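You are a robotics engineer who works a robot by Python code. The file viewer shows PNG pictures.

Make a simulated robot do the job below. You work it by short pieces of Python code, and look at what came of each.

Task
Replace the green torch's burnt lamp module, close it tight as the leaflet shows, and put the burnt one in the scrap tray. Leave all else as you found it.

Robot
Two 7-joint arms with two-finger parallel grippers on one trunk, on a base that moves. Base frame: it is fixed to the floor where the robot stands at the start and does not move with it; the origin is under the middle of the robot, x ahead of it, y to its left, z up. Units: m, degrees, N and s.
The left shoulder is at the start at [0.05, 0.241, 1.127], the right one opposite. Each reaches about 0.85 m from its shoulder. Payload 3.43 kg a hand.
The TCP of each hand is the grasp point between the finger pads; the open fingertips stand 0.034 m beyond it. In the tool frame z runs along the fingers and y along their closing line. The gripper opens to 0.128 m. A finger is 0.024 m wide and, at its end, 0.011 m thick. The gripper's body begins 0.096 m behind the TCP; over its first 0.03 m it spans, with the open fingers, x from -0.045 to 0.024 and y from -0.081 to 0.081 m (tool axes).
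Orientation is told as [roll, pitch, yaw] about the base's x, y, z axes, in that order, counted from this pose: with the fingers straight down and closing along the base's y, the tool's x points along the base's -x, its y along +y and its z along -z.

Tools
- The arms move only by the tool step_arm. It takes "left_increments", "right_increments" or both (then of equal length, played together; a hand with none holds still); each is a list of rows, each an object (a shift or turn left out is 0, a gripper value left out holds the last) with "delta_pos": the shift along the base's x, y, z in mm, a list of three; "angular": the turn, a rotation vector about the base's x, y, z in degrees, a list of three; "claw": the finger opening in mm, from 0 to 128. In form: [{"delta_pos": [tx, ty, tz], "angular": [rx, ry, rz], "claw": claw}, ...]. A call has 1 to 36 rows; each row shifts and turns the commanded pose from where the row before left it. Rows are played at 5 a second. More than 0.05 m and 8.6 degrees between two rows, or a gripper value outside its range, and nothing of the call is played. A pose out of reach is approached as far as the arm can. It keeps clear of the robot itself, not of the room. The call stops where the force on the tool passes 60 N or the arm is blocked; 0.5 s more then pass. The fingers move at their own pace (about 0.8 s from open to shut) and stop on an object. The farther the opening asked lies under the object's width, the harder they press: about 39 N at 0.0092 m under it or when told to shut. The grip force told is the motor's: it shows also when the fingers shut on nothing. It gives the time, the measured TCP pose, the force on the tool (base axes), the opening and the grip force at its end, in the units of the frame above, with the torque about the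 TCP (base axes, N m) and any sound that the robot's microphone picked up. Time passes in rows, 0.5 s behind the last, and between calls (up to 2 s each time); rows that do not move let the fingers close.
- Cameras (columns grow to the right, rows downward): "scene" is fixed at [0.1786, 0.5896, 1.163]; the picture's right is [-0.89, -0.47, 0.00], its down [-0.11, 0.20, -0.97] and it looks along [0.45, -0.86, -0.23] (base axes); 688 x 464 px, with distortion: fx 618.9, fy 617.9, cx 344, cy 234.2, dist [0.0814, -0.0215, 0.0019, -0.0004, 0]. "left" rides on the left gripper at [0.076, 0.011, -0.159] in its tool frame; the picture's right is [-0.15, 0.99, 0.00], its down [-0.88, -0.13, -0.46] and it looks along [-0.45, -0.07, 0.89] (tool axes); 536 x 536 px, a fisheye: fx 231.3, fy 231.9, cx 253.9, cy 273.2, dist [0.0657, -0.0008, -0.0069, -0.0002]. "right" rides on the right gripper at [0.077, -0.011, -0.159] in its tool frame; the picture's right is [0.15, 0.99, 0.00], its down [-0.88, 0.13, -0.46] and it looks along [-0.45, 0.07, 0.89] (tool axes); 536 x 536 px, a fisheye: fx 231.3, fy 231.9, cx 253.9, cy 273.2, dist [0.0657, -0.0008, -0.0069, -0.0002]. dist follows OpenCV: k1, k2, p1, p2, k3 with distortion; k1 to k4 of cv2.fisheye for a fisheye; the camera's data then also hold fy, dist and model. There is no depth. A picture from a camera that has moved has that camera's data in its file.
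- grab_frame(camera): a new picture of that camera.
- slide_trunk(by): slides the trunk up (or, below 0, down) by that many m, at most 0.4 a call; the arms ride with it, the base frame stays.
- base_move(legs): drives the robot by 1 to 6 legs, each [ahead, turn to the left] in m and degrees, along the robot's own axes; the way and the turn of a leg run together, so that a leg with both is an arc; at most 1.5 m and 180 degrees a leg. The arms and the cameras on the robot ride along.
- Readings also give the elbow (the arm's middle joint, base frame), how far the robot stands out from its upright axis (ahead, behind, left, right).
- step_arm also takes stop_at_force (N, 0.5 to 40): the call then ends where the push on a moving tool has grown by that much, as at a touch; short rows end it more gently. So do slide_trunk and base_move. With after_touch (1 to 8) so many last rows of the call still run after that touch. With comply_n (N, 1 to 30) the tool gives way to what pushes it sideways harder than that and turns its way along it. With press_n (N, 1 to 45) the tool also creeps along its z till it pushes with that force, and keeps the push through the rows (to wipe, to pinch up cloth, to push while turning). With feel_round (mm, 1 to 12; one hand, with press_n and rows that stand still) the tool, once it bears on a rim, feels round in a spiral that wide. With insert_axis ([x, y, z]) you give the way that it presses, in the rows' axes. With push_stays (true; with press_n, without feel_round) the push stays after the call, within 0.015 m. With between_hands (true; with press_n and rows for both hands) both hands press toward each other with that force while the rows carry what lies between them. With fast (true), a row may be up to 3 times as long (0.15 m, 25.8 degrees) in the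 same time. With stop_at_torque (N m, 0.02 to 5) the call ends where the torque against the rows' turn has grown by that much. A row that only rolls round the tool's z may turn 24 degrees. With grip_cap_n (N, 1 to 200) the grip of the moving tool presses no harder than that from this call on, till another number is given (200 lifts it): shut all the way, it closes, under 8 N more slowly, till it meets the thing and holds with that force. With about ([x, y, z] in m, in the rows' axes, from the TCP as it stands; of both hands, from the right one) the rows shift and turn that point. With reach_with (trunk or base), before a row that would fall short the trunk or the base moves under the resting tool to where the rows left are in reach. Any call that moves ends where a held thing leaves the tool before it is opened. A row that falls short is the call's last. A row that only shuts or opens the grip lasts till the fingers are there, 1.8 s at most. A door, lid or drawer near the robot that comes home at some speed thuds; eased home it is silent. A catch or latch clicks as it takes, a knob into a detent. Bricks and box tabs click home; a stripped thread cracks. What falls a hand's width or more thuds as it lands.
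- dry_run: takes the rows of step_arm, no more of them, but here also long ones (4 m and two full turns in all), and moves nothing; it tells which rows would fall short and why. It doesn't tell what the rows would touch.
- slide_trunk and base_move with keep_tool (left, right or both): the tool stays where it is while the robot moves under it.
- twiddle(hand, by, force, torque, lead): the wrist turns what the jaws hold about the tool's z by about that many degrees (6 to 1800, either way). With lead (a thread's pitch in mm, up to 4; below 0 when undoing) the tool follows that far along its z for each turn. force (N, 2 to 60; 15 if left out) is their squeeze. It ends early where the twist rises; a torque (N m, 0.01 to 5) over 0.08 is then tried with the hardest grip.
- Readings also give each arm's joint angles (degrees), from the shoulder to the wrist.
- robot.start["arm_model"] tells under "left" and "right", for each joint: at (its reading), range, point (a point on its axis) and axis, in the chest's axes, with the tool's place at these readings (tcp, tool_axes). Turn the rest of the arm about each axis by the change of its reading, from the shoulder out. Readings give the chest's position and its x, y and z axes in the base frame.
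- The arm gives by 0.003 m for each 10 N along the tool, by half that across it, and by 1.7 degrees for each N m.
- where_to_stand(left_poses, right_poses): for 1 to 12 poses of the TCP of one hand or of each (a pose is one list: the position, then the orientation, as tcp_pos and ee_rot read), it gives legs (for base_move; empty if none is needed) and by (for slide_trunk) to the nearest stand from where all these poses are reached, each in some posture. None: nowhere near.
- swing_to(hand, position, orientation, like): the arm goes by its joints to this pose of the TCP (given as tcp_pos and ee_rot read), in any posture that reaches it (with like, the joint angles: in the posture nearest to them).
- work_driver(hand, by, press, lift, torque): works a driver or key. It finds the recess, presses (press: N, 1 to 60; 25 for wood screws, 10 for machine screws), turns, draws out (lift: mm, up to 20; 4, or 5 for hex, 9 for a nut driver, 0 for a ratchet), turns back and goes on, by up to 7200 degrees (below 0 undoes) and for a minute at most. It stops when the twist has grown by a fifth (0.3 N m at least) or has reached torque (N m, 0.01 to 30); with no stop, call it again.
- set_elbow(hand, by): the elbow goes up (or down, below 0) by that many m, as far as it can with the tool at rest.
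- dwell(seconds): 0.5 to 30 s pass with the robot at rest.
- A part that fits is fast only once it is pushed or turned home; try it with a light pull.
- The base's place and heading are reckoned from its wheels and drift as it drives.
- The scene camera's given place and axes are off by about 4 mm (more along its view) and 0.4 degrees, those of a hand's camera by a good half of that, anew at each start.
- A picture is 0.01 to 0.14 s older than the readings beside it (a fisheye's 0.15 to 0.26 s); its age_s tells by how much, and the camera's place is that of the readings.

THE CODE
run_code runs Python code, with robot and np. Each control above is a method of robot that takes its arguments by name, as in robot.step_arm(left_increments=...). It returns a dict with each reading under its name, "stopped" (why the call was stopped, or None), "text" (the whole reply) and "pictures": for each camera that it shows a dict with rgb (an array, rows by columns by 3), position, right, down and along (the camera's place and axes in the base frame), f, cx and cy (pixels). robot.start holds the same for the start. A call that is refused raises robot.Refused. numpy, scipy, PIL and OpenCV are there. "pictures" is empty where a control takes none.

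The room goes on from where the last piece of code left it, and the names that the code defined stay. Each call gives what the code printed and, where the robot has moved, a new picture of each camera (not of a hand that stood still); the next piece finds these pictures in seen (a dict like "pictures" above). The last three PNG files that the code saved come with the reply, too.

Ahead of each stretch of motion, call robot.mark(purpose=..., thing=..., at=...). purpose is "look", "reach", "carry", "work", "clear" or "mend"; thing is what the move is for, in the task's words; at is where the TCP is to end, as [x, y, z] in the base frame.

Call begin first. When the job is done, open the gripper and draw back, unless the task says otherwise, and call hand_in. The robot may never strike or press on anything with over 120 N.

Request:
begin()

```text
The code runs in /workdir/runs/start0.
clock: 0.0
left_tcp_pos: [0.4277, 0.1084, 1.1707]
left_ee_rot: [0.0, -0.1, 0.0]
left_wrist_force: [-0.5, 0.1, 0.5]
left_torque: [0.0, 0.01, -0.02]
left_gripper_width: 0.128
left_gripper_force: 0.1
left_joint angles: [118.7, 23.6, -78.2, 81.8, -65.0, 115.2, -113.3]
left_elbow: [0.3066, 0.3481, 1.2676]
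right_tcp_pos: [0.3337, -0.1651, 1.1407]
right_ee_rot: [0.0, 0.0, 0.0]
right_wrist_force: [-0.4, -0.2, 0.1]
right_torque: [0.0, 0.0, -0.03]
right_gripper_width: 0.128
right_gripper_force: 0.0
right_joint angles: [115.1, 39.9, -70.1, 109.3, -57.0, 115.2, -99.5]
right_elbow: [0.2729, -0.4258, 1.2384]
trunk travel left (down, up): [-0.298, 0.103]
robot x, y, heading: [-0.0016, 0.0016, 0.1]
stands out: [0.472, 0.28, 0.415, 0.492]
chest position: [0.0009, -0.0004, 1.1259]
chest axes: [[1.0, 0.0, 0.0], [0.0, 1.0, 0.0], [0.0, 0.0, 1.0]]
at 0 s; pictures: scene, right, left
```

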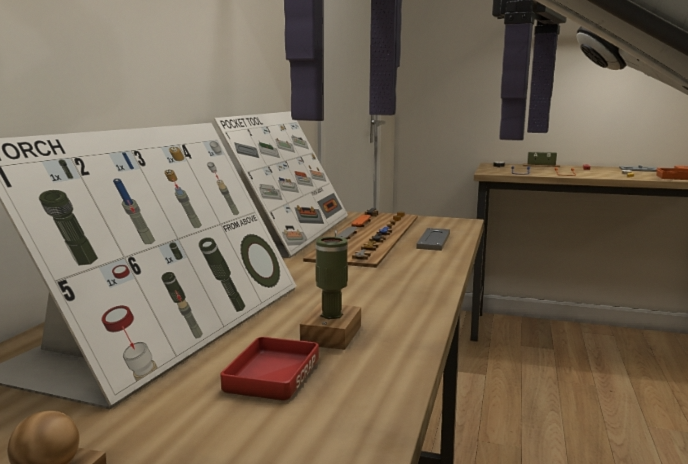

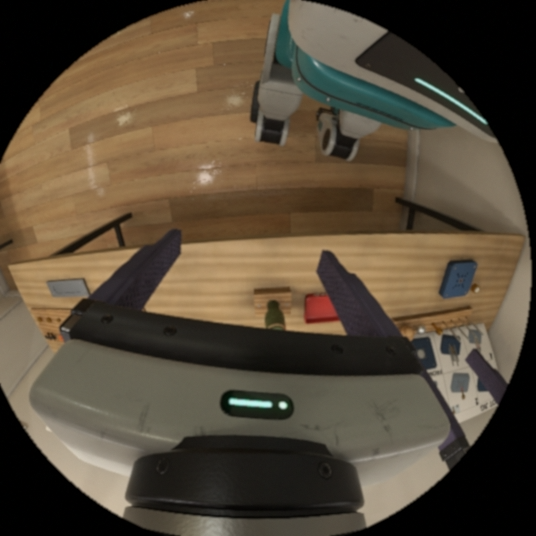

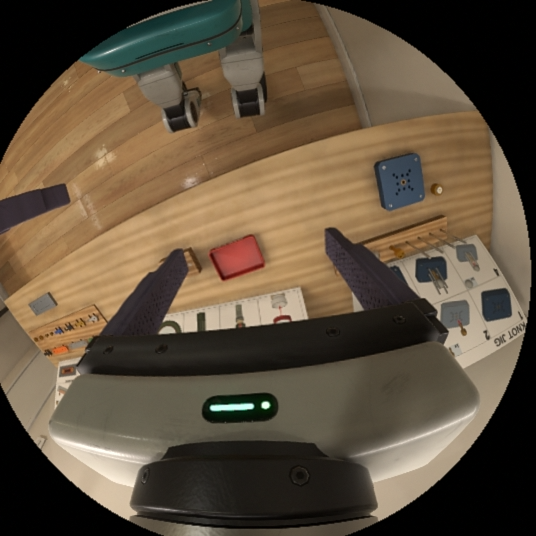

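```python
from PIL import Image
import cv2, os
print(robot.start.keys())
for k,v in robot.start['pictures'].items():
    print(k,{a:b for a,b in v.items() if a!='rgb'})
print(robot.start['arm_model'])
def crop(p,box,s,name):
    im=Image.fromarray(p['rgb'] if isinstance(p,dict) else p).crop(box)
    im=im.resize((int(im.width*s),int(im.height*s)),Image.BICUBIC); im.save(name)
P=robot.start['pictures']
crop(P['scene'],(0,110,320,420),4,'a.png')
crop(P['scene'],(200,100,500,420),4,'b.png')
crop(P['left'],(0,100,536,436),3,'c.png')
```

```text
dict_keys(['stopped', 'text', 'clock', 'left_tcp_pos', 'left_ee_rot', 'left_wrist_force', 'left_torque', 'left_gripper_width', 'left_gripper_force', 'left_joint angles', 'left_elbow', 'right_tcp_pos', 'right_ee_rot', 'right_wrist_force', 'right_torque', 'right_gripper_width', 'right_gripper_force', 'right_joint angles', 'right_elbow', 'trunk travel left (down, up)', 'robot x, y, heading', 'stands out', 'chest position', 'chest axes', 'pictures', 'arm_model'])
scene {'position': array([0.1786, 0.5896, 1.163 ]), 'right': array([-0.8851, -0.4655,  0.    ]), 'down': array([-0.1071,  0.2037, -0.9732]), 'along': array([ 0.453 , -0.8613, -0.2301]), 'f': 618.9, 'cx': 344.0, 'cy': 234.2, 'fy': 617.9, 'dist': array([ 0.0814, -0.0215,  0.0019, -0.0004,  0.    ]), 'model': 'radial', 'age_s': 0.125}
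right {'position': array([ 0.2579, -0.1772,  1.2989]), 'right': array([-1.470e-01,  9.891e-01, -5.000e-04]), 'down': array([0.8798, 0.1311, 0.4569]), 'along': array([ 0.452 ,  0.0667, -0.8895]), 'f': 231.3, 'cx': 253.9, 'cy': 273.2, 'fy': 231.9, 'dist': array([ 0.0657, -0.0008, -0.0069, -0.0002]), 'model': 'fisheye', 'age_s': 0.214}
left {'position': array([0.3497, 0.1201, 1.3288]), 'right': array([ 0.1477,  0.9891, -0.0014]), 'down': array([ 0.8797, -0.1306,  0.4574]), 'along': array([ 0.4521, -0.0688, -0.8893]), 'f': 231.3, 'cx': 253.9, 'cy': 273.2, 'fy': 231.9, 'dist': array([ 0.0657, -0.0008, -0.0069, -0.0002]), 'model': 'fisheye', 'age_s': 0.204}
{'left': {'at': [118.68, 23.55, -78.23, 81.77, -65.02, 115.16, -113.31], 'range': [[-66.0, 170.0], [-23.0, 147.0], [-147.0, 147.0], [2.0, 144.0], [-164.0, 164.0], [-115.0, 115.0], [-172.0, 172.0]], 'point': [[0.05, 0.1768, 0.0], [0.05, 0.2412, 0.0], [0.1248, 0.2783, 0.0409], [0.3042, 0.3471, 0.1437], [0.3538, 0.2778, 0.1923], [0.4268, 0.1083, 0.2791], [0.4269, 0.1083, 0.2241]], 'axis': [[0.0, -1.0, 0.0], [-0.4799, 0.0, 0.8773], [-0.8042, -0.3996, -0.4399], [0.5413, -0.187, -0.8197], [-0.3579, 0.831, -0.4259], [0.9183, 0.396, 0.0009], [-0.0011, 0.0004, 1.0]], 'slides': [False, False, False, False, False, False, False], 'tcp': [0.4271, 0.1082, 0.0431], 'tool_axes': [[-1.0, -0.0003, -0.0011], [-0.0003, 1.0, -0.0004], [0.0011, -0.0004, -1.0]]}, 'right': {'at': [115.08, 39.9, -70.07, 109.3, -57.0, 115.16, -99.52], 'range': [[-66.0, 170.0], [-23.0, 147.0], [-147.0, 147.0], [2.0, 144.0], [-164.0, 164.0], [-115.0, 115.0], [-172.0, 172.0]], 'point': [[0.05, -0.1767, 0.0], [0.05, -0.2411, 0.0], [0.1146, -0.3008, 0.0302], [0.2734, -0.4256, 0.1121], [0.3036, -0.3472, 0.1628], [0.3341, -0.1651, 0.2495], [0.3341, -0.1651, 0.1945]], 'axis':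 [[0.0, -1.0, 0.0], [0.4238, 0.0, -0.9057], [0.6949, -0.6414, 0.3252], [-0.5965, -0.2615, 0.7588], [0.1495, 0.8927, 0.4251], [-0.9862, 0.1653, -0.0004], [0.0004, -0.0001, -1.0]], 'slides': [False, False, False, False, False, False, False], 'tcp': [0.3342, -0.1651, 0.0135], 'tool_axes': [[-1.0, 0.0, -0.0004], [0.0, 1.0, -0.0001], [0.0004, -0.0001, -1.0]]}}
at 0 s; pictures: a.png, b.png, c.png
```

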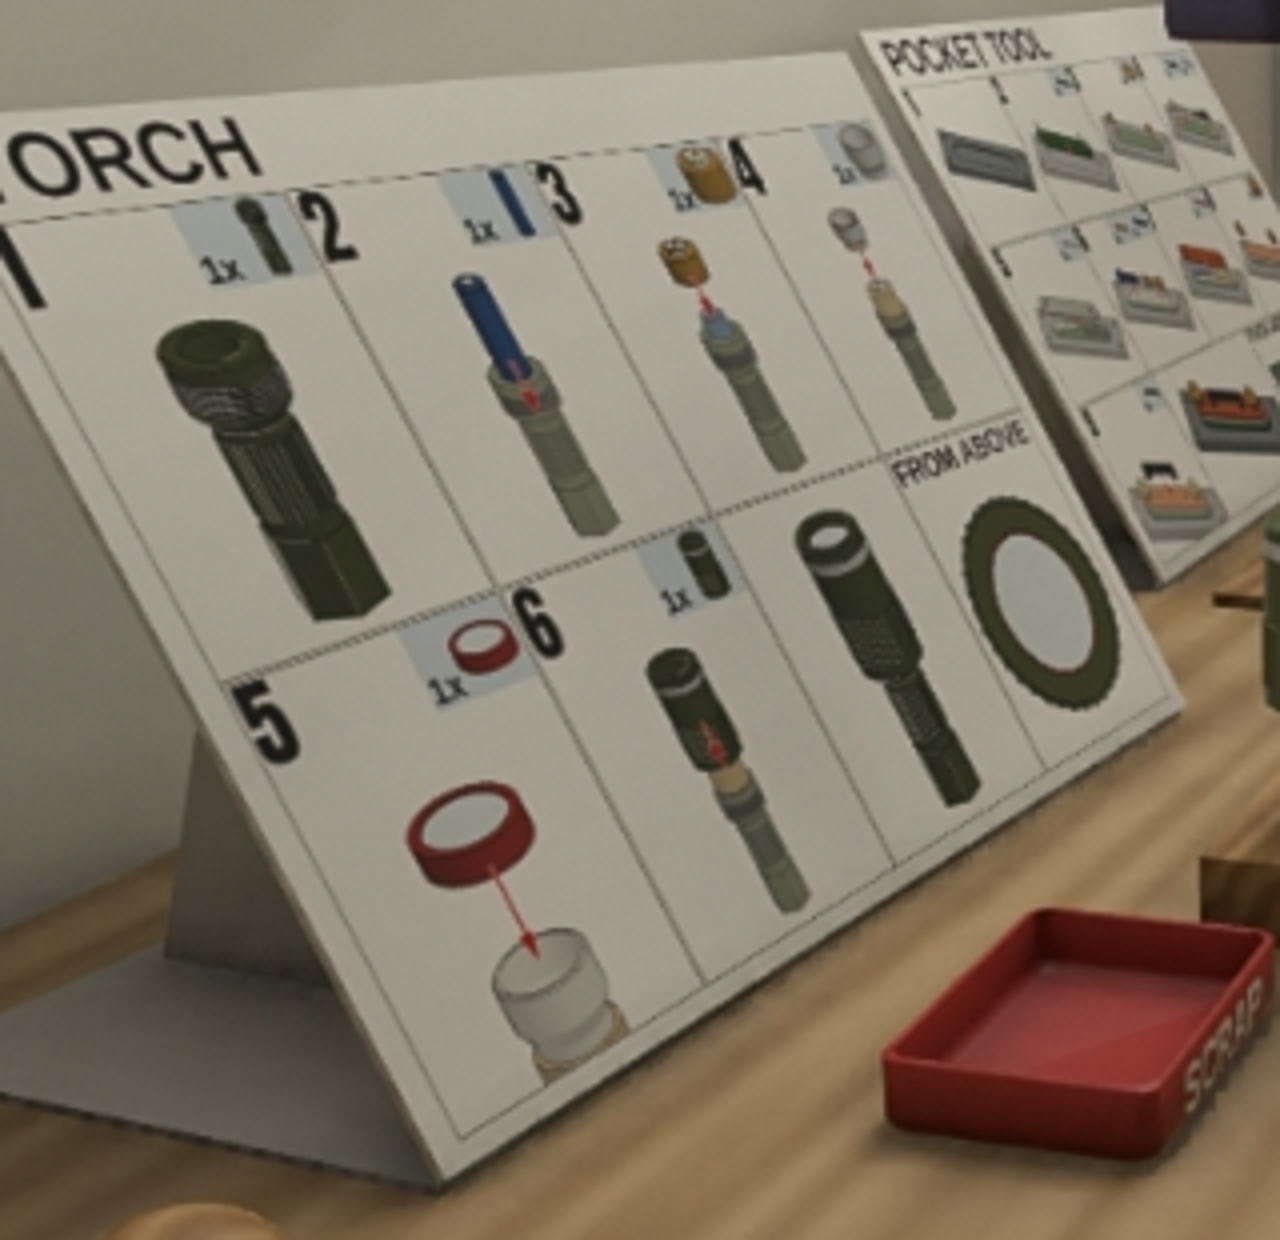

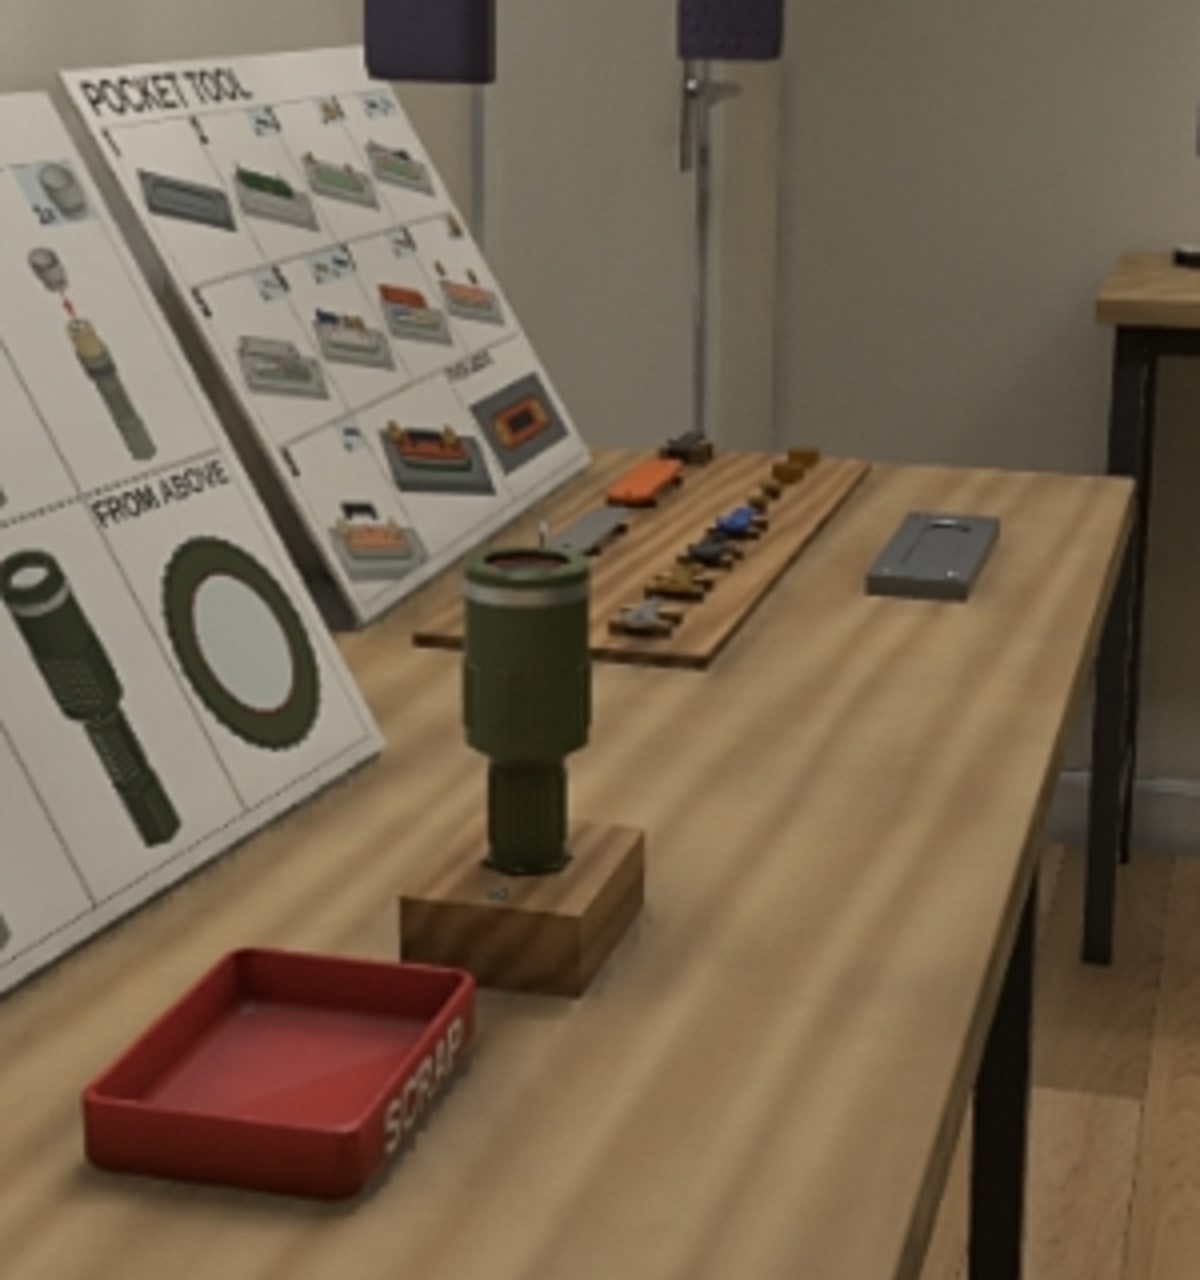

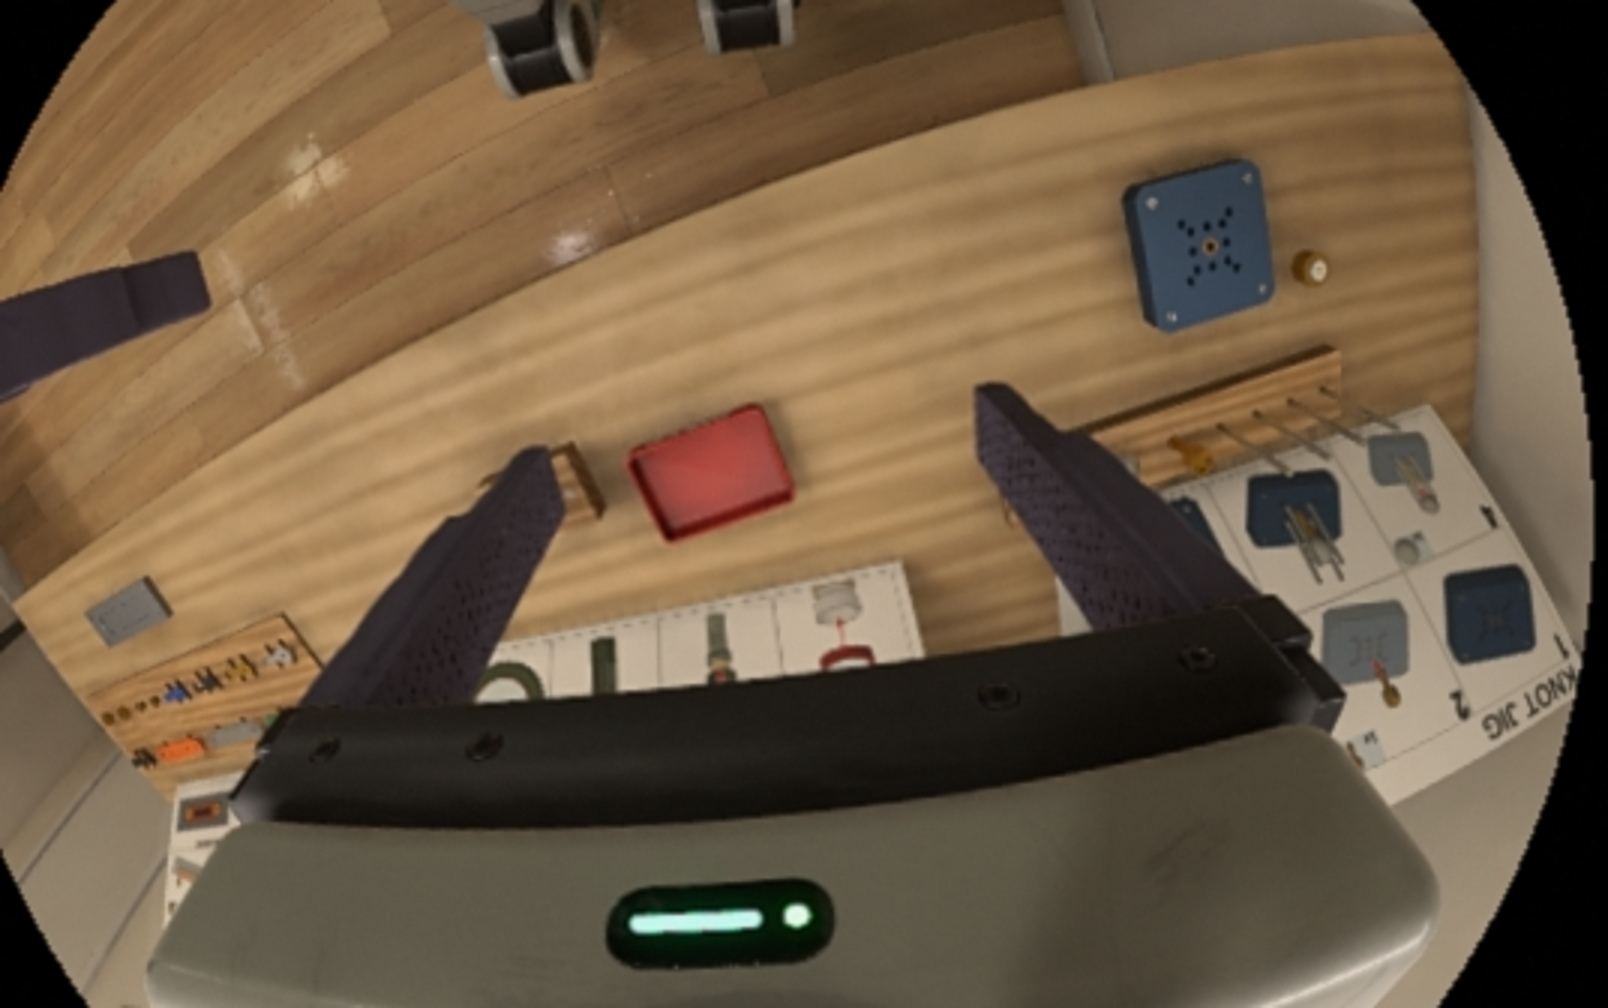

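```python
def KD(p):
    return np.array([[p['f'],0,p['cx']],[0,p['fy'],p['cy']],[0,0,1.]]), np.array(p['dist'],float)
def Rm(p): 
    R=np.array([p['right'],p['down'],p['along']],float)
    u,s,v=np.linalg.svd(R); return u@v
def ray(p,u,v):
    K,D=KD(p); pt=np.array([[[u,v]]],float)
    if p['model']=='fisheye':
        x=(u-K[0,2])/K[0,0]; y=(v-K[1,2])/K[1,1]; td=np.hypot(x,y); t=td
        for i in range(30): t=td/(1+D[0]*t**2+D[1]*t**4+D[2]*t**6+D[3]*t**8)
        d=np.array([np.sin(t)*x/td,np.sin(t)*y/td,np.cos(t)])
    else:
        q=cv2.undistortPoints(pt,K,D)[0,0]; d=np.array([q[0],q[1],1.])
    d=Rm(p).T@d; return np.array(p['position'],float),d/np.linalg.norm(d)
def proj(p,X):
    X=np.atleast_2d(np.array(X,float)); K,D=KD(p)
    c=(X-p['position'])@Rm(p).T
    if p['model']=='fisheye':
        r=np.hypot(c[:,0],c[:,1])+1e-12; t=np.arctan2(r,c[:,2]); td=t*(1+D[0]*t**2+D[1]*t**4+D[2]*t**6+D[3]*t**8)
        return np.stack([K[0,0]*td*c[:,0]/r+K[0,2],K[1,1]*td*c[:,1]/r+K[1,2]],1)
    x=c[:,0]/c[:,2]; y=c[:,1]/c[:,2]; r2=x*x+y*y; k=1+D[0]*r2+D[1]*r2**2+D[4]*r2**3
    xd=x*k+2*D[2]*x*y+D[3]*(r2+2*x*x); yd=y*k+D[2]*(r2+2*y*y)+2*D[3]*x*y
    return np.stack([K[0,0]*xd+K[0,2],K[1,1]*yd+K[1,2]],1)
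def onz(p,u,v,z):
    o,d=ray(p,u,v); return o+d*(z-o[2])/d[2]
def tri(*obs):
    A=np.zeros((3,3));b=np.zeros(3);rs=[]
    for p,u,v in obs:
        o,d=ray(p,u,v); M=np.eye(3)-np.outer(d,d); A+=M;b+=M@o; rs.append((o,M))
    X=np.linalg.solve(A,b); return X,[float(np.linalg.norm(M@(X-o))) for o,M in rs]
def avg(cam,n=8):
    ps=[robot.grab_frame(camera=cam)['pictures'][cam] for i in range(n)]
    p=dict(ps[-1]); p['rgb']=np.mean([q['rgb'].astype(float) for q in ps],0).round().astype(np.uint8); return p
def zoom(p,box,s,name,pts=None,gain=1.0,step=10):
    from PIL import ImageDraw
    a=np.clip(255*(p['rgb']/255.)**(1/gain),0,255).astype(np.uint8)
    im=Image.fromarray(a).crop(box); im=im.resize((int(im.width*s),int(im.height*s)),Image.BICUBIC)
    d=ImageDraw.Draw(im)
    for u in range((box[0]//step+1)*step,box[2],step):
        x=(u-box[0]+.5)*s; d.line([(x,0),(x,8)],fill='yellow'); d.text((x+2,8),str(u),fill='yellow')
    for v in range((box[1]//step+1)*step,box[3],step):
        y=(v-box[1]+.5)*s; d.line([(0,y),(8,y)],fill='yellow'); d.text((10,y-5),str(v),fill='yellow')
    if pts is not None:
        for u,v in pts:
            x=(u-box[0]+.5)*s;y=(v-box[1]+.5)*s; d.ellipse([x-1,y-1,x+1,y+1],fill='cyan')
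    im.save(name)
zoom(P['scene'],(290,225,375,355),9,'a.png',gain=1.4)
zoom(P['right'],(240,275,350,345),10,'b.png',gain=1.3)
zoom(P['left'],(365,140,465,220),10,'c.png',gain=1.2)
```

```text
at 0 s; pictures: a.png, b.png, c.png
```

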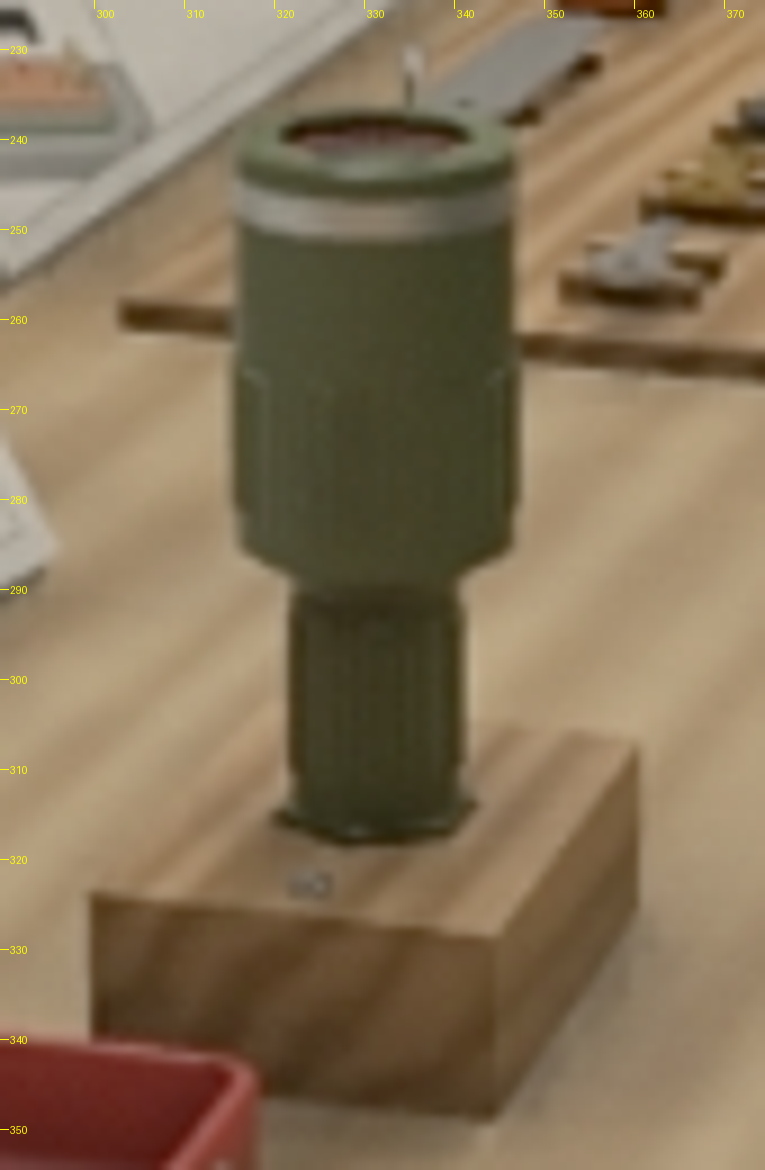

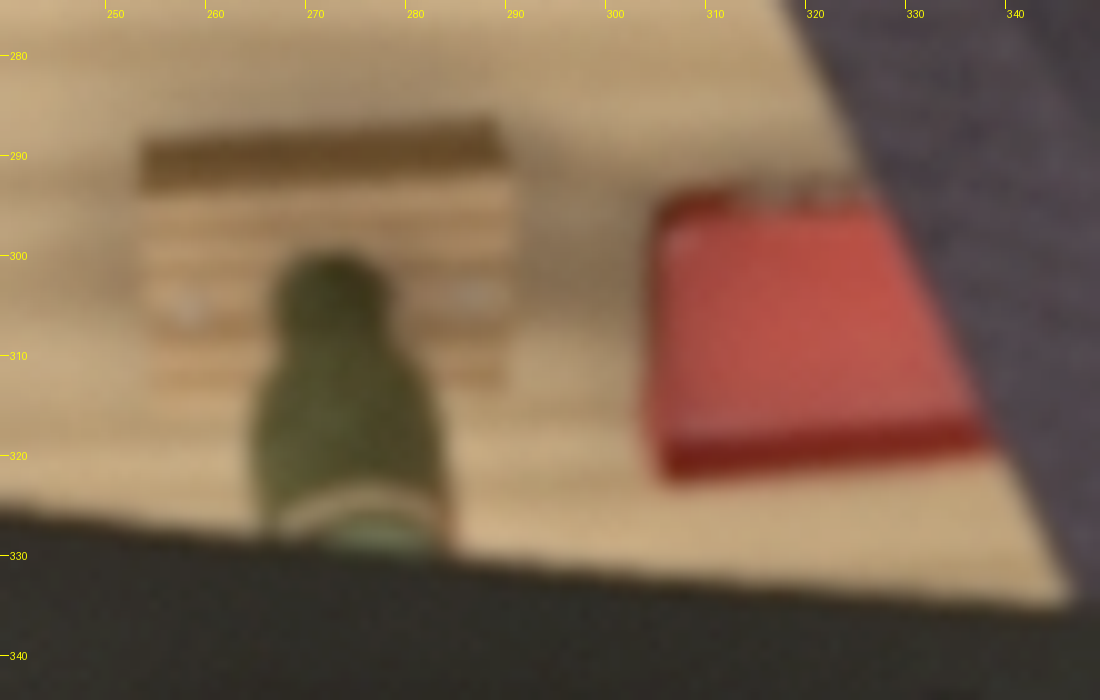

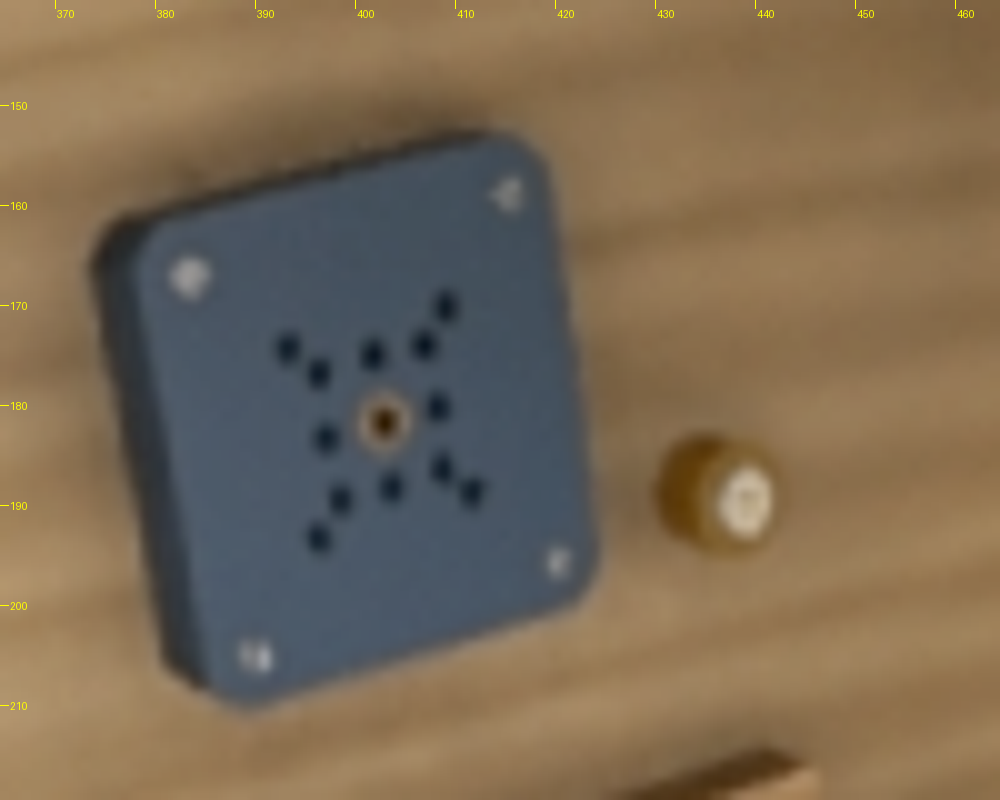

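```python
S0=avg('scene',6); L0=avg('left',4); R0=avg('right',4)
S,L,R=S0,L0,R0
print('screw near', tri((S,324,322.7),(R,287,304)))
print('block top corner -x +y', tri((S,344.5,328.7),(R,290.5,291.7)))
print('block bot corner -x +y', tri((S,344.5,349),(R,289,286.3)))
print('block top corner -x -y', tri((S,360.5,306.7),(R,253.3,293.7)))
print('block bot corner -x -y', tri((S,360.5,325),(R,253.5,288.5)))
print('block top +x+y', tri((S,299.5,323.5),(R,290.3,313)))
zoom(S,(210,325,330,410),9,'a.png',gain=1.4)
zoom(L,(150,220,280,290),9,'b.png',gain=1.2)
# rectify leaflet
K,D=KD(S); und=cv2.undistort(S['rgb'],K,D)
src=np.float32([[-20,141],[212,122.5],[296,287],[109,406]])
src=cv2.undistortPoints(src[None],K,D,P=K)[:,0]
H=cv2.getPerspectiveTransform(src.astype(np.float32),np.float32([[0,0],[1500,0],[1500,1000],[0,1000]]))
Image.fromarray(cv2.warpPerspective(und,H,(1500,1000),flags=cv2.INTER_CUBIC)).save('c.png')
```

```text
screw near (array([ 0.54584007, -0.05830229,  0.86903323]), [0.0026517209863469605, 0.002651720986347142])
block top corner -x +y (array([ 0.51476638, -0.0569384 ,  0.86681714]), [0.0034223389032791147, 0.0034223389032791165])
block bot corner -x +y (array([ 0.51545759, -0.0567116 ,  0.84017029]), [0.0025033037452224433, 0.0025033037452224425])
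block top corner -x -y (array([ 0.53203991, -0.13777967,  0.86681809]), [0.0036742534825495005, 0.003674253482549422])
block bot corner -x -y (array([ 0.53277053, -0.13737567,  0.84081302]), [0.0024532666206863035, 0.0024532666206861327])
block top +x+y (array([ 0.57256195, -0.04382963,  0.86724975]), [0.0038643730115405267, 0.0038643730115404365])
at 0 s; pictures: a.png, b.png, c.png
```

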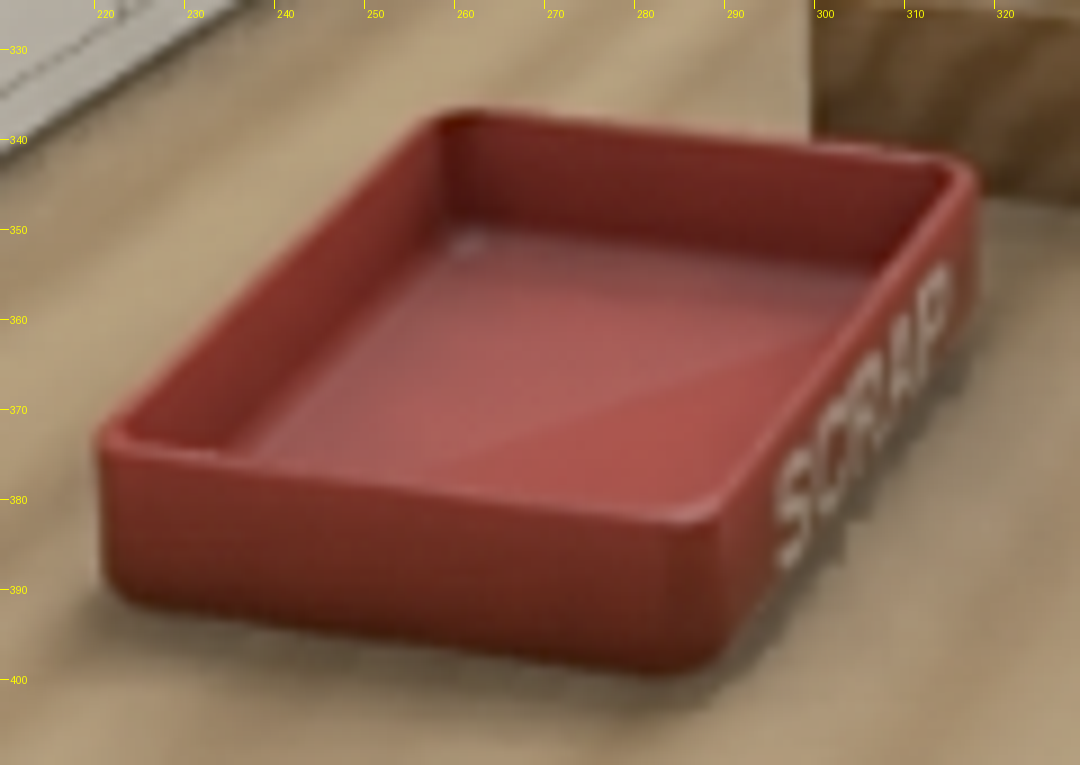

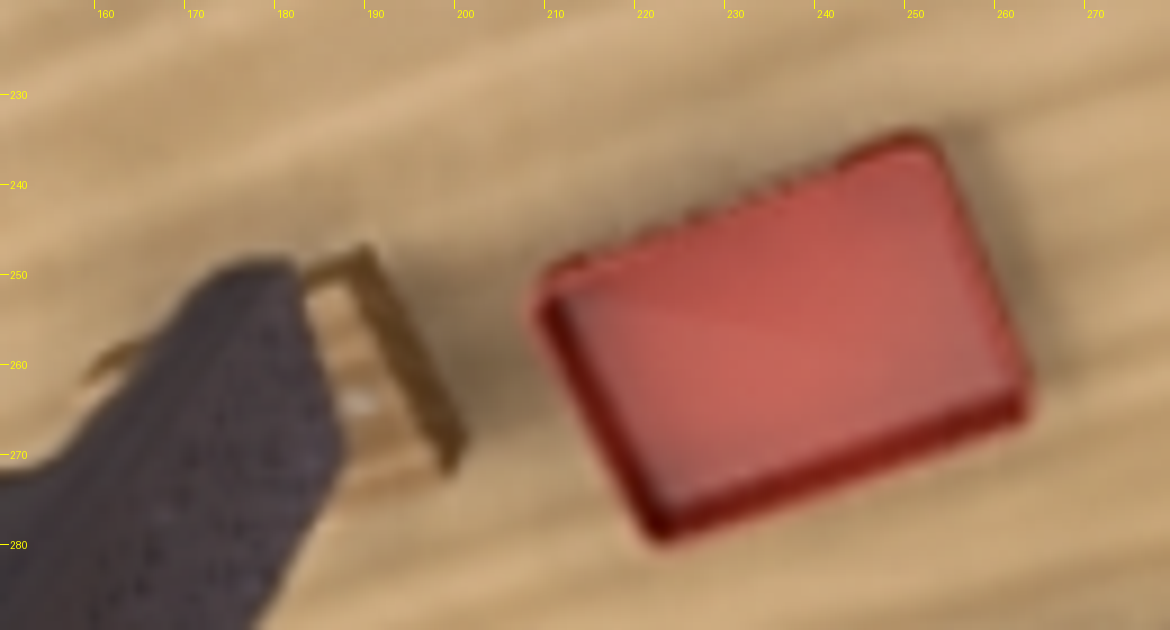

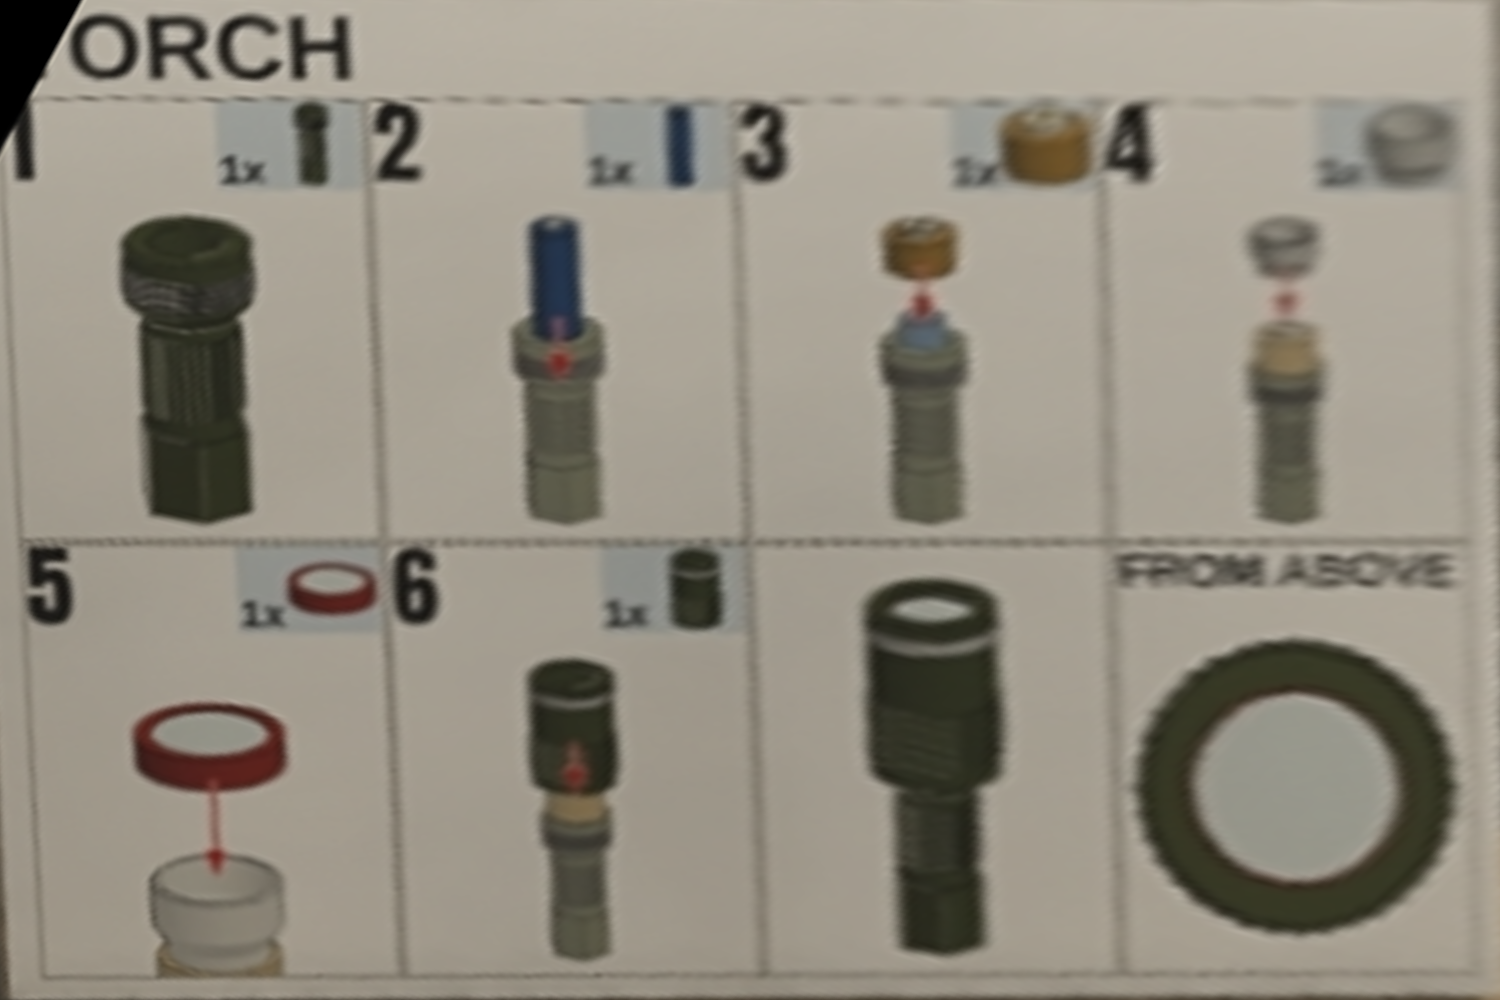

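```python
np.set_printoptions(precision=4,suppress=True)
print('screw', tri((S,324,322.7),(R,287,304),(L,189.3,264.2)), tri((R,287,304),(L,189.3,264.2)), tri((S,324,322.7),(L,189.3,264.2)))
print('bot corner', tri((S,344.5,349),(R,289,286.3),(L,190.3,246.7)),tri((R,289,286.3),(L,190.3,246.7)),tri((S,344.5,349),(L,190.3,246.7)))
print('top corner ++', tri((S,299.5,323.5),(R,290.3,313),(L,199.3,272.3)),tri((R,290.3,313),(L,199.3,272.3)))
print('tray', tri((S,259,336.8),(L,222.5,280),(R,305.5,323)),tri((L,222.5,280),(R,305.5,323)),tri((S,259,336.8),(L,222.5,280)))
print('tray', tri((S,220.5,372.5),(L,263.7,265.5)))
for z in (0.835,0.84,0.845):
    print(z,'torch base',onz(S,331.2,314.5,z+.027),onz(R,272.7,304.7,z+.027),'module',onz(L,435,188.5,z),onz(L,439,189.5,z+.02),'jig',onz(L,403,181.5,z+.02),onz(L,423,178,z+.02))
for uv in [(209,251),(252,233),(264.5,266),(222,280.5)]: print('tray',onz(L,*uv,.86))
print('leaflet',onz(L,301,287.5,.84),onz(S,109,406,.84),onz(S,296,287,.84))
print('edge',onz(L,250,168,.84),onz(L,370,126,.84),onz(L,100,234,.84),onz(R,260,238,.84))
T=np.array([.552,-.09,0.]); 
for z in np.arange(.86,.99,.01): print(round(z,3),proj(S,T+[0,0,z]))
```

```text
screw (array([ 0.5437, -0.057 ,  0.8688]), [0.004240683943891642, 0.00210125149243757, 0.0036535032599891025]) (array([ 0.5435, -0.0577,  0.8648]), [0.0018224288530238628, 0.0018224288530238701]) (array([ 0.5414, -0.0527,  0.8728]), [0.003222288792970811, 0.0032222887929707826])
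bot corner (array([ 0.5131, -0.0548,  0.84  ]), [0.004194695738629364, 0.002615226545410772, 0.00427114694582422]) (array([ 0.5135, -0.0554,  0.8339]), [0.0023674800923562792, 0.00236748009235631]) (array([ 0.5105, -0.0493,  0.845 ]), [0.003061664996267045, 0.003061664996266917])
top corner ++ (array([ 0.5695, -0.0415,  0.8668]), [0.00606473585924235, 0.003545014911663307, 0.005475094511743368]) (array([ 0.5706, -0.0423,  0.8589]), [0.0028010923957994243, 0.0028010923957994373])
tray (array([0.5994, 0.0058, 0.8606]), [0.005567686702709189, 0.005146871509257604, 0.003726893065689435]) (array([0.6021, 0.0058, 0.8514]), [0.002577455816321422, 0.002577455816321443]) (array([0.5949, 0.0119, 0.867 ]), [0.003707535697019615, 0.0037075356970196556])
tray (array([0.5731, 0.1106, 0.8675]), [0.0045455895300764385, 0.004545589530076388])
0.835 torch base [ 0.565  -0.1076  0.862 ] [ 0.5539 -0.0897  0.862 ] module [0.436  0.5545 0.835 ] [0.435  0.5502 0.855 ] jig [0.415  0.4413 0.855 ] [0.4077 0.498  0.855 ]
0.84 torch base [ 0.5586 -0.096   0.867 ] [ 0.5505 -0.0907  0.867 ] module [0.4351 0.5501 0.84  ] [0.4341 0.5457 0.86  ] jig [0.4143 0.438  0.86  ] [0.4071 0.494  0.86  ]
0.845 torch base [ 0.5521 -0.0844  0.872 ] [ 0.5471 -0.0917  0.872 ] module [0.4342 0.5457 0.845 ] [0.4332 0.5412 0.865 ] jig [0.4136 0.4346 0.865 ] [0.4065 0.49   0.865 ]
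tray [ 0.5194 -0.0058  0.86  ]
tray [0.4934 0.0939 0.86  ]
tray [0.5736 0.1101 0.86  ]
tray [0.596  0.0075 0.86  ]
leaflet [0.6548 0.1922 0.84  ] [0.67   0.1776 0.84  ] [ 0.7072 -0.2438  0.84  ]
edge [0.3616 0.1097 0.84  ] [0.295 0.371 0.84 ] [ 0.4341 -0.2796  0.84  ] [ 0.408  -0.1423  0.84  ]
0.86 [[333.3586 321.7241]]
0.87 [[333.3325 314.6098]]
0.88 [[333.3061 307.4616]]
0.89 [[333.2793 300.2788]]
0.9 [[333.252  293.0606]]
0.91 [[333.2243 285.8065]]
0.92 [[333.1961 278.5155]]
0.93 [[333.1674 271.1871]]
0.94 [[333.1383 263.8203]]
0.95 [[333.1087 256.4144]]
0.96 [[333.0787 248.9685]]
0.97 [[333.0481 241.4818]]
0.98 [[333.017  233.9534]]
at 0 s; pictures: none, as the robot has not moved
```

```python
print(robot.where_to_stand(left_poses=[[.55,-.09,.95,0,0,0],[.55,-.09,1.03,0,0,0],[.435,.548,.875,0,0,0],[.545,.05,.885,0,0,0]],right_poses=[[.55,-.09,.95,0,0,0],[.55,-.09,1.06,0,0,0],[.5,-.22,.875,0,0,0]])['text'])
print(robot.dry_run(left_increments=[dict(delta_pos=[122,-198,-140]),dict(delta_pos=[0,0,-80]),dict(delta_pos=[10,-10,0])])['text'])
print(robot.dry_run(right_increments=[dict(delta_pos=[216,75,-80]),dict(delta_pos=[0,0,-110])])['text'])
zoom(S,(470,140,688,200),6,'a.png',gain=1.2,step=20)
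zoom(R,(380,240,520,400),7,'b.png',gain=1.2,step=20)
zoom(S,(270,0,570,150),5,'c.png',gain=1.6,step=20)
```

```text
legs: [[0.0, -26.6], [0.1677, 0.0], [0.0, 26.6]]
by: 0.0
left hand would fall short: row 1, 2, 3 (row 1: the arm would meet the robot's body; short by 0.027 m and 0.0 degrees; no clear posture reaches the last pose from here; it does with the base 0.1 m ahead and 0.0 to the left; it does with the tool turned by [0.0, -15.0, 0.0] degrees about the base axes; with reach_with the robot looks for a place from which the rows are in reach)
every row is in reach
at 0 s; pictures: scene, a.png, b.png, c.png
```

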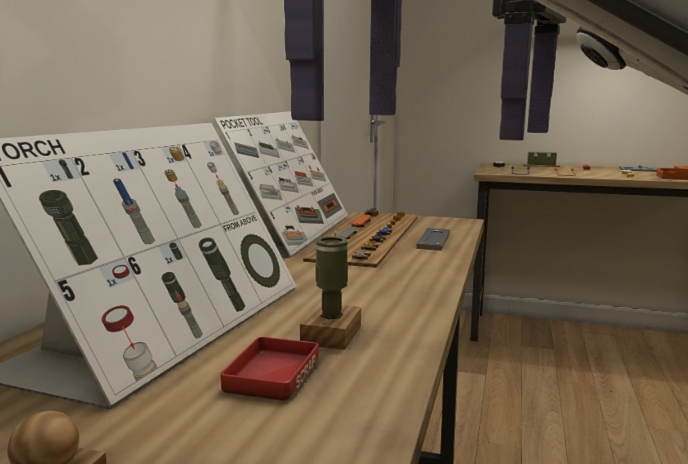

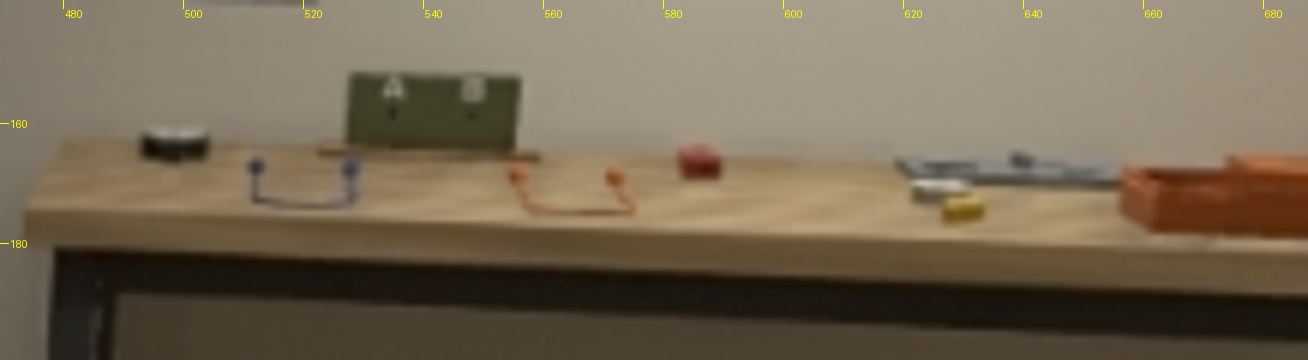

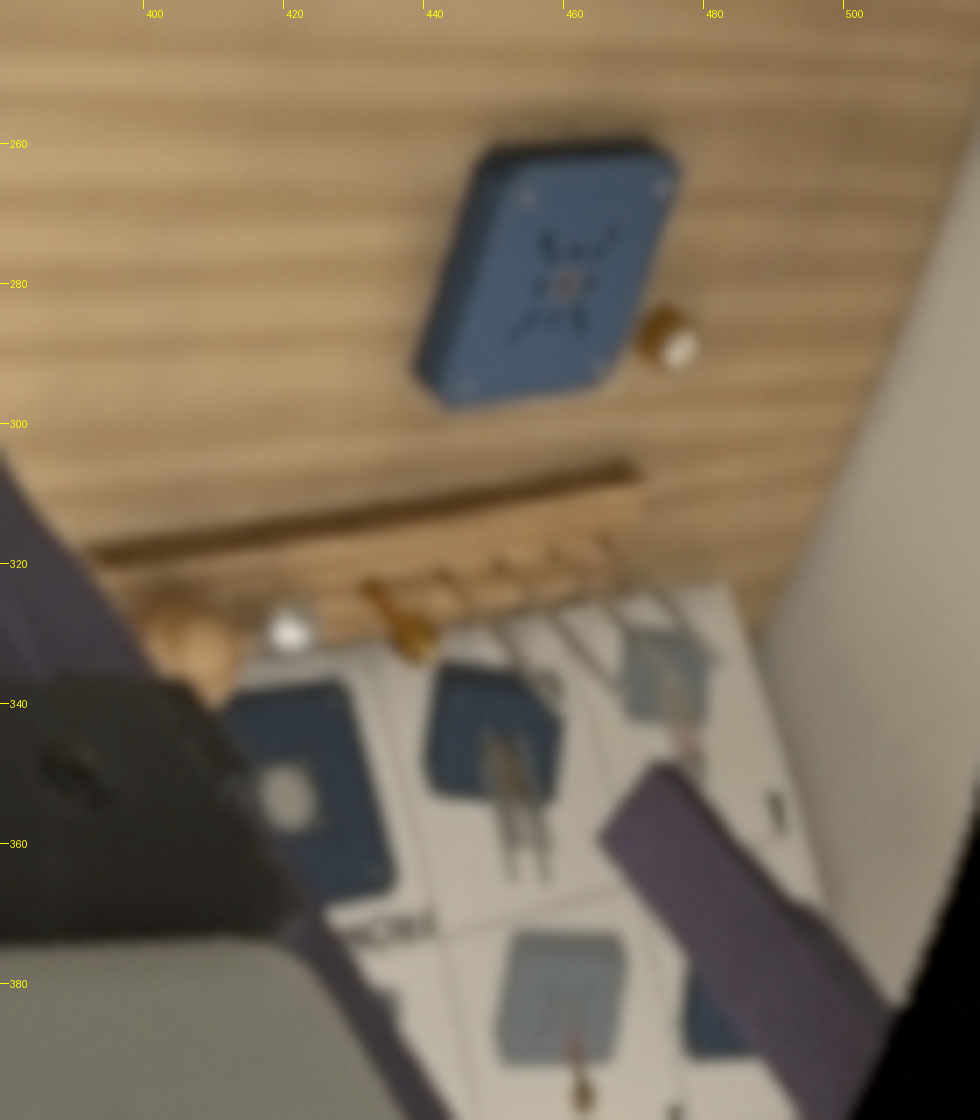

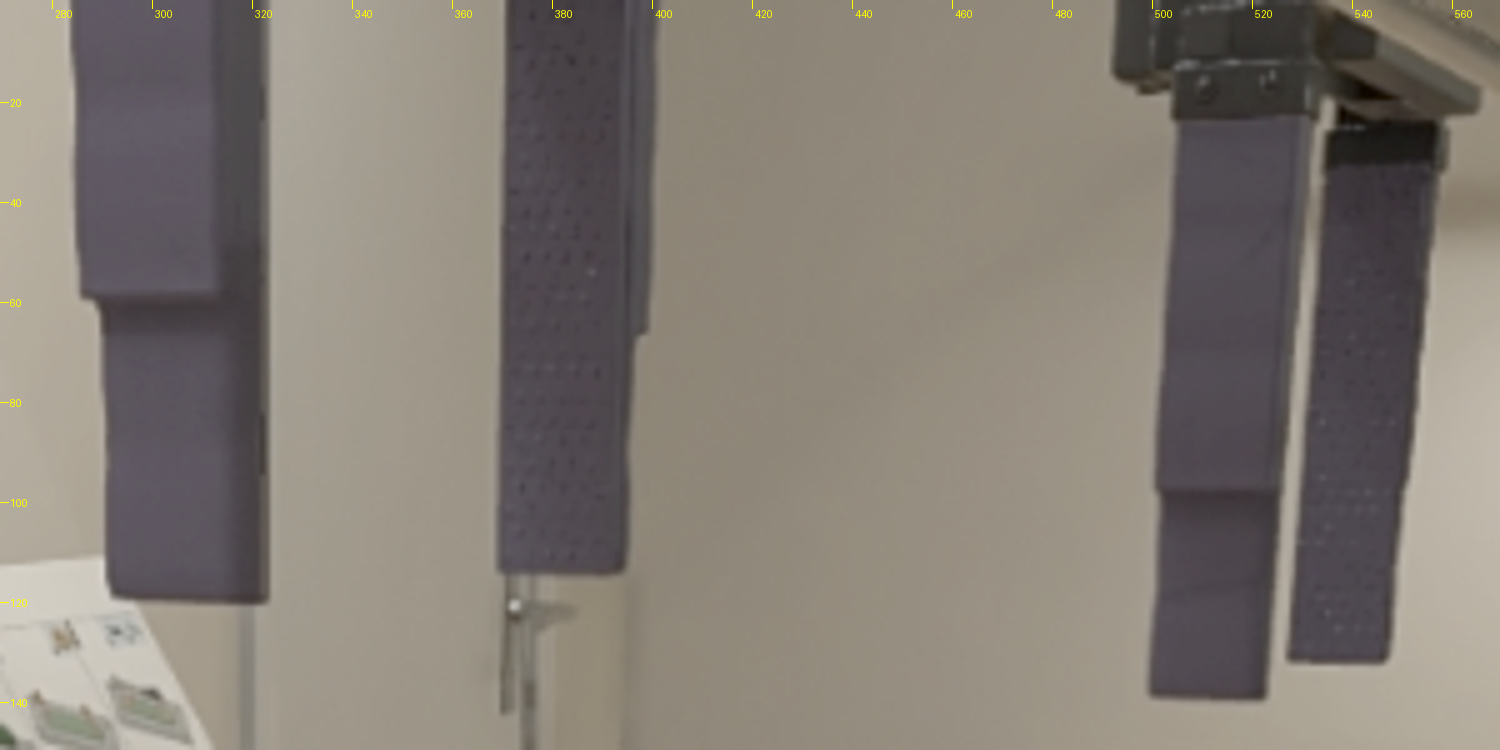

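```python
print('module', tri((L,439,189.5),(R,476.3,289)))
print('table left end', onz(L,488,116,.84), onz(L,492,200,.84), onz(R,524,238,.84))
print('wall floor', onz(L,360,125,0), onz(L,325,20,0), onz(R,408,195,0))
print('wheels', tri((L,250,112),(R,338,155)), tri((L,182,127),(R,270,141)))
for dx in (.08,.1,.12,.14):
    print(dx)
    print(robot.dry_run(left_increments=[dict(delta_pos=[122-dx*1000,-198,-140]),dict(delta_pos=[0,0,-80]),dict(delta_pos=[10,-10,0])],right_increments=[dict(delta_pos=[50,-200,-60]),dict(),dict()])['text'])
    print(robot.dry_run(left_increments=[dict(delta_pos=[8-dx*1000,440,-200]),dict(delta_pos=[0,0,-95])])['text'])
    print(robot.where_to_stand(left_poses=[[.55-dx,-.09,.95,0,0,0],[.55-dx,-.09,1.03,0,0,0],[.435-dx,.548,.875,0,0,0],[.545-dx,.05,.885,0,0,0]])['text'])
```

```text
module (array([0.4397, 0.5611, 0.842 ]), [0.002515484051650763, 0.0025154840516507346])
table left end [0.2326 0.7551 0.84  ] [0.466  0.7909 0.84  ] [0.2291 0.7258 0.84  ]
wall floor [0.1955 0.7394 0.    ] [-0.4458  0.628   0.    ] [0.2407 0.7836 0.    ]
wheels (array([0.1675, 0.1306, 0.4073]), [0.005479356729666205, 0.005479356729666248]) (array([ 0.1702, -0.13  ,  0.404 ]), [0.004030540767431591, 0.004030540767431534])
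0.08
every row is in reach
left hand would fall short: row 1, 2 (row 1: joint 7 at its end (1 is at the shoulder); short by 0.014 m and 0.0 degrees; another posture of the arm reaches the last pose; with reach_with the robot looks for a place from which the rows are in reach)
legs: [[0.0, -45.0], [0.1061, 0.0], [0.0, 45.0]]
by: 0.0
0.1
every row is in reach
left hand would fall short: row 1, 2 (row 1: joint 7 at its end (1 is at the shoulder); short by 0.013 m and 0.0 degrees; another posture of the arm reaches the last pose; with reach_with the robot looks for a place from which the rows are in reach)
legs: [[0.0, -90.0], [0.075, 0.0], [0.0, 90.0]]
by: 0.0
0.12
every row is in reach
left hand would fall short: row 1, 2 (row 1: joint 7 at its end (1 is at the shoulder); short by 0.014 m and 0.0 degrees; another posture of the arm reaches the last pose; with reach_with the robot looks for a place from which the rows are in reach)
legs: [[0.0, -90.0], [0.075, 0.0], [0.0, 90.0]]
by: 0.0
0.14
every row is in reach
left hand would fall short: row 1, 2 (row 1: joint 7 at its end (1 is at the shoulder); short by 0.015 m and 0.0 degrees; another posture of the arm reaches the last pose; with reach_with the robot looks for a place from which the rows are in reach)
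legs: []
by: 0.1
at 0 s; pictures: scene
```

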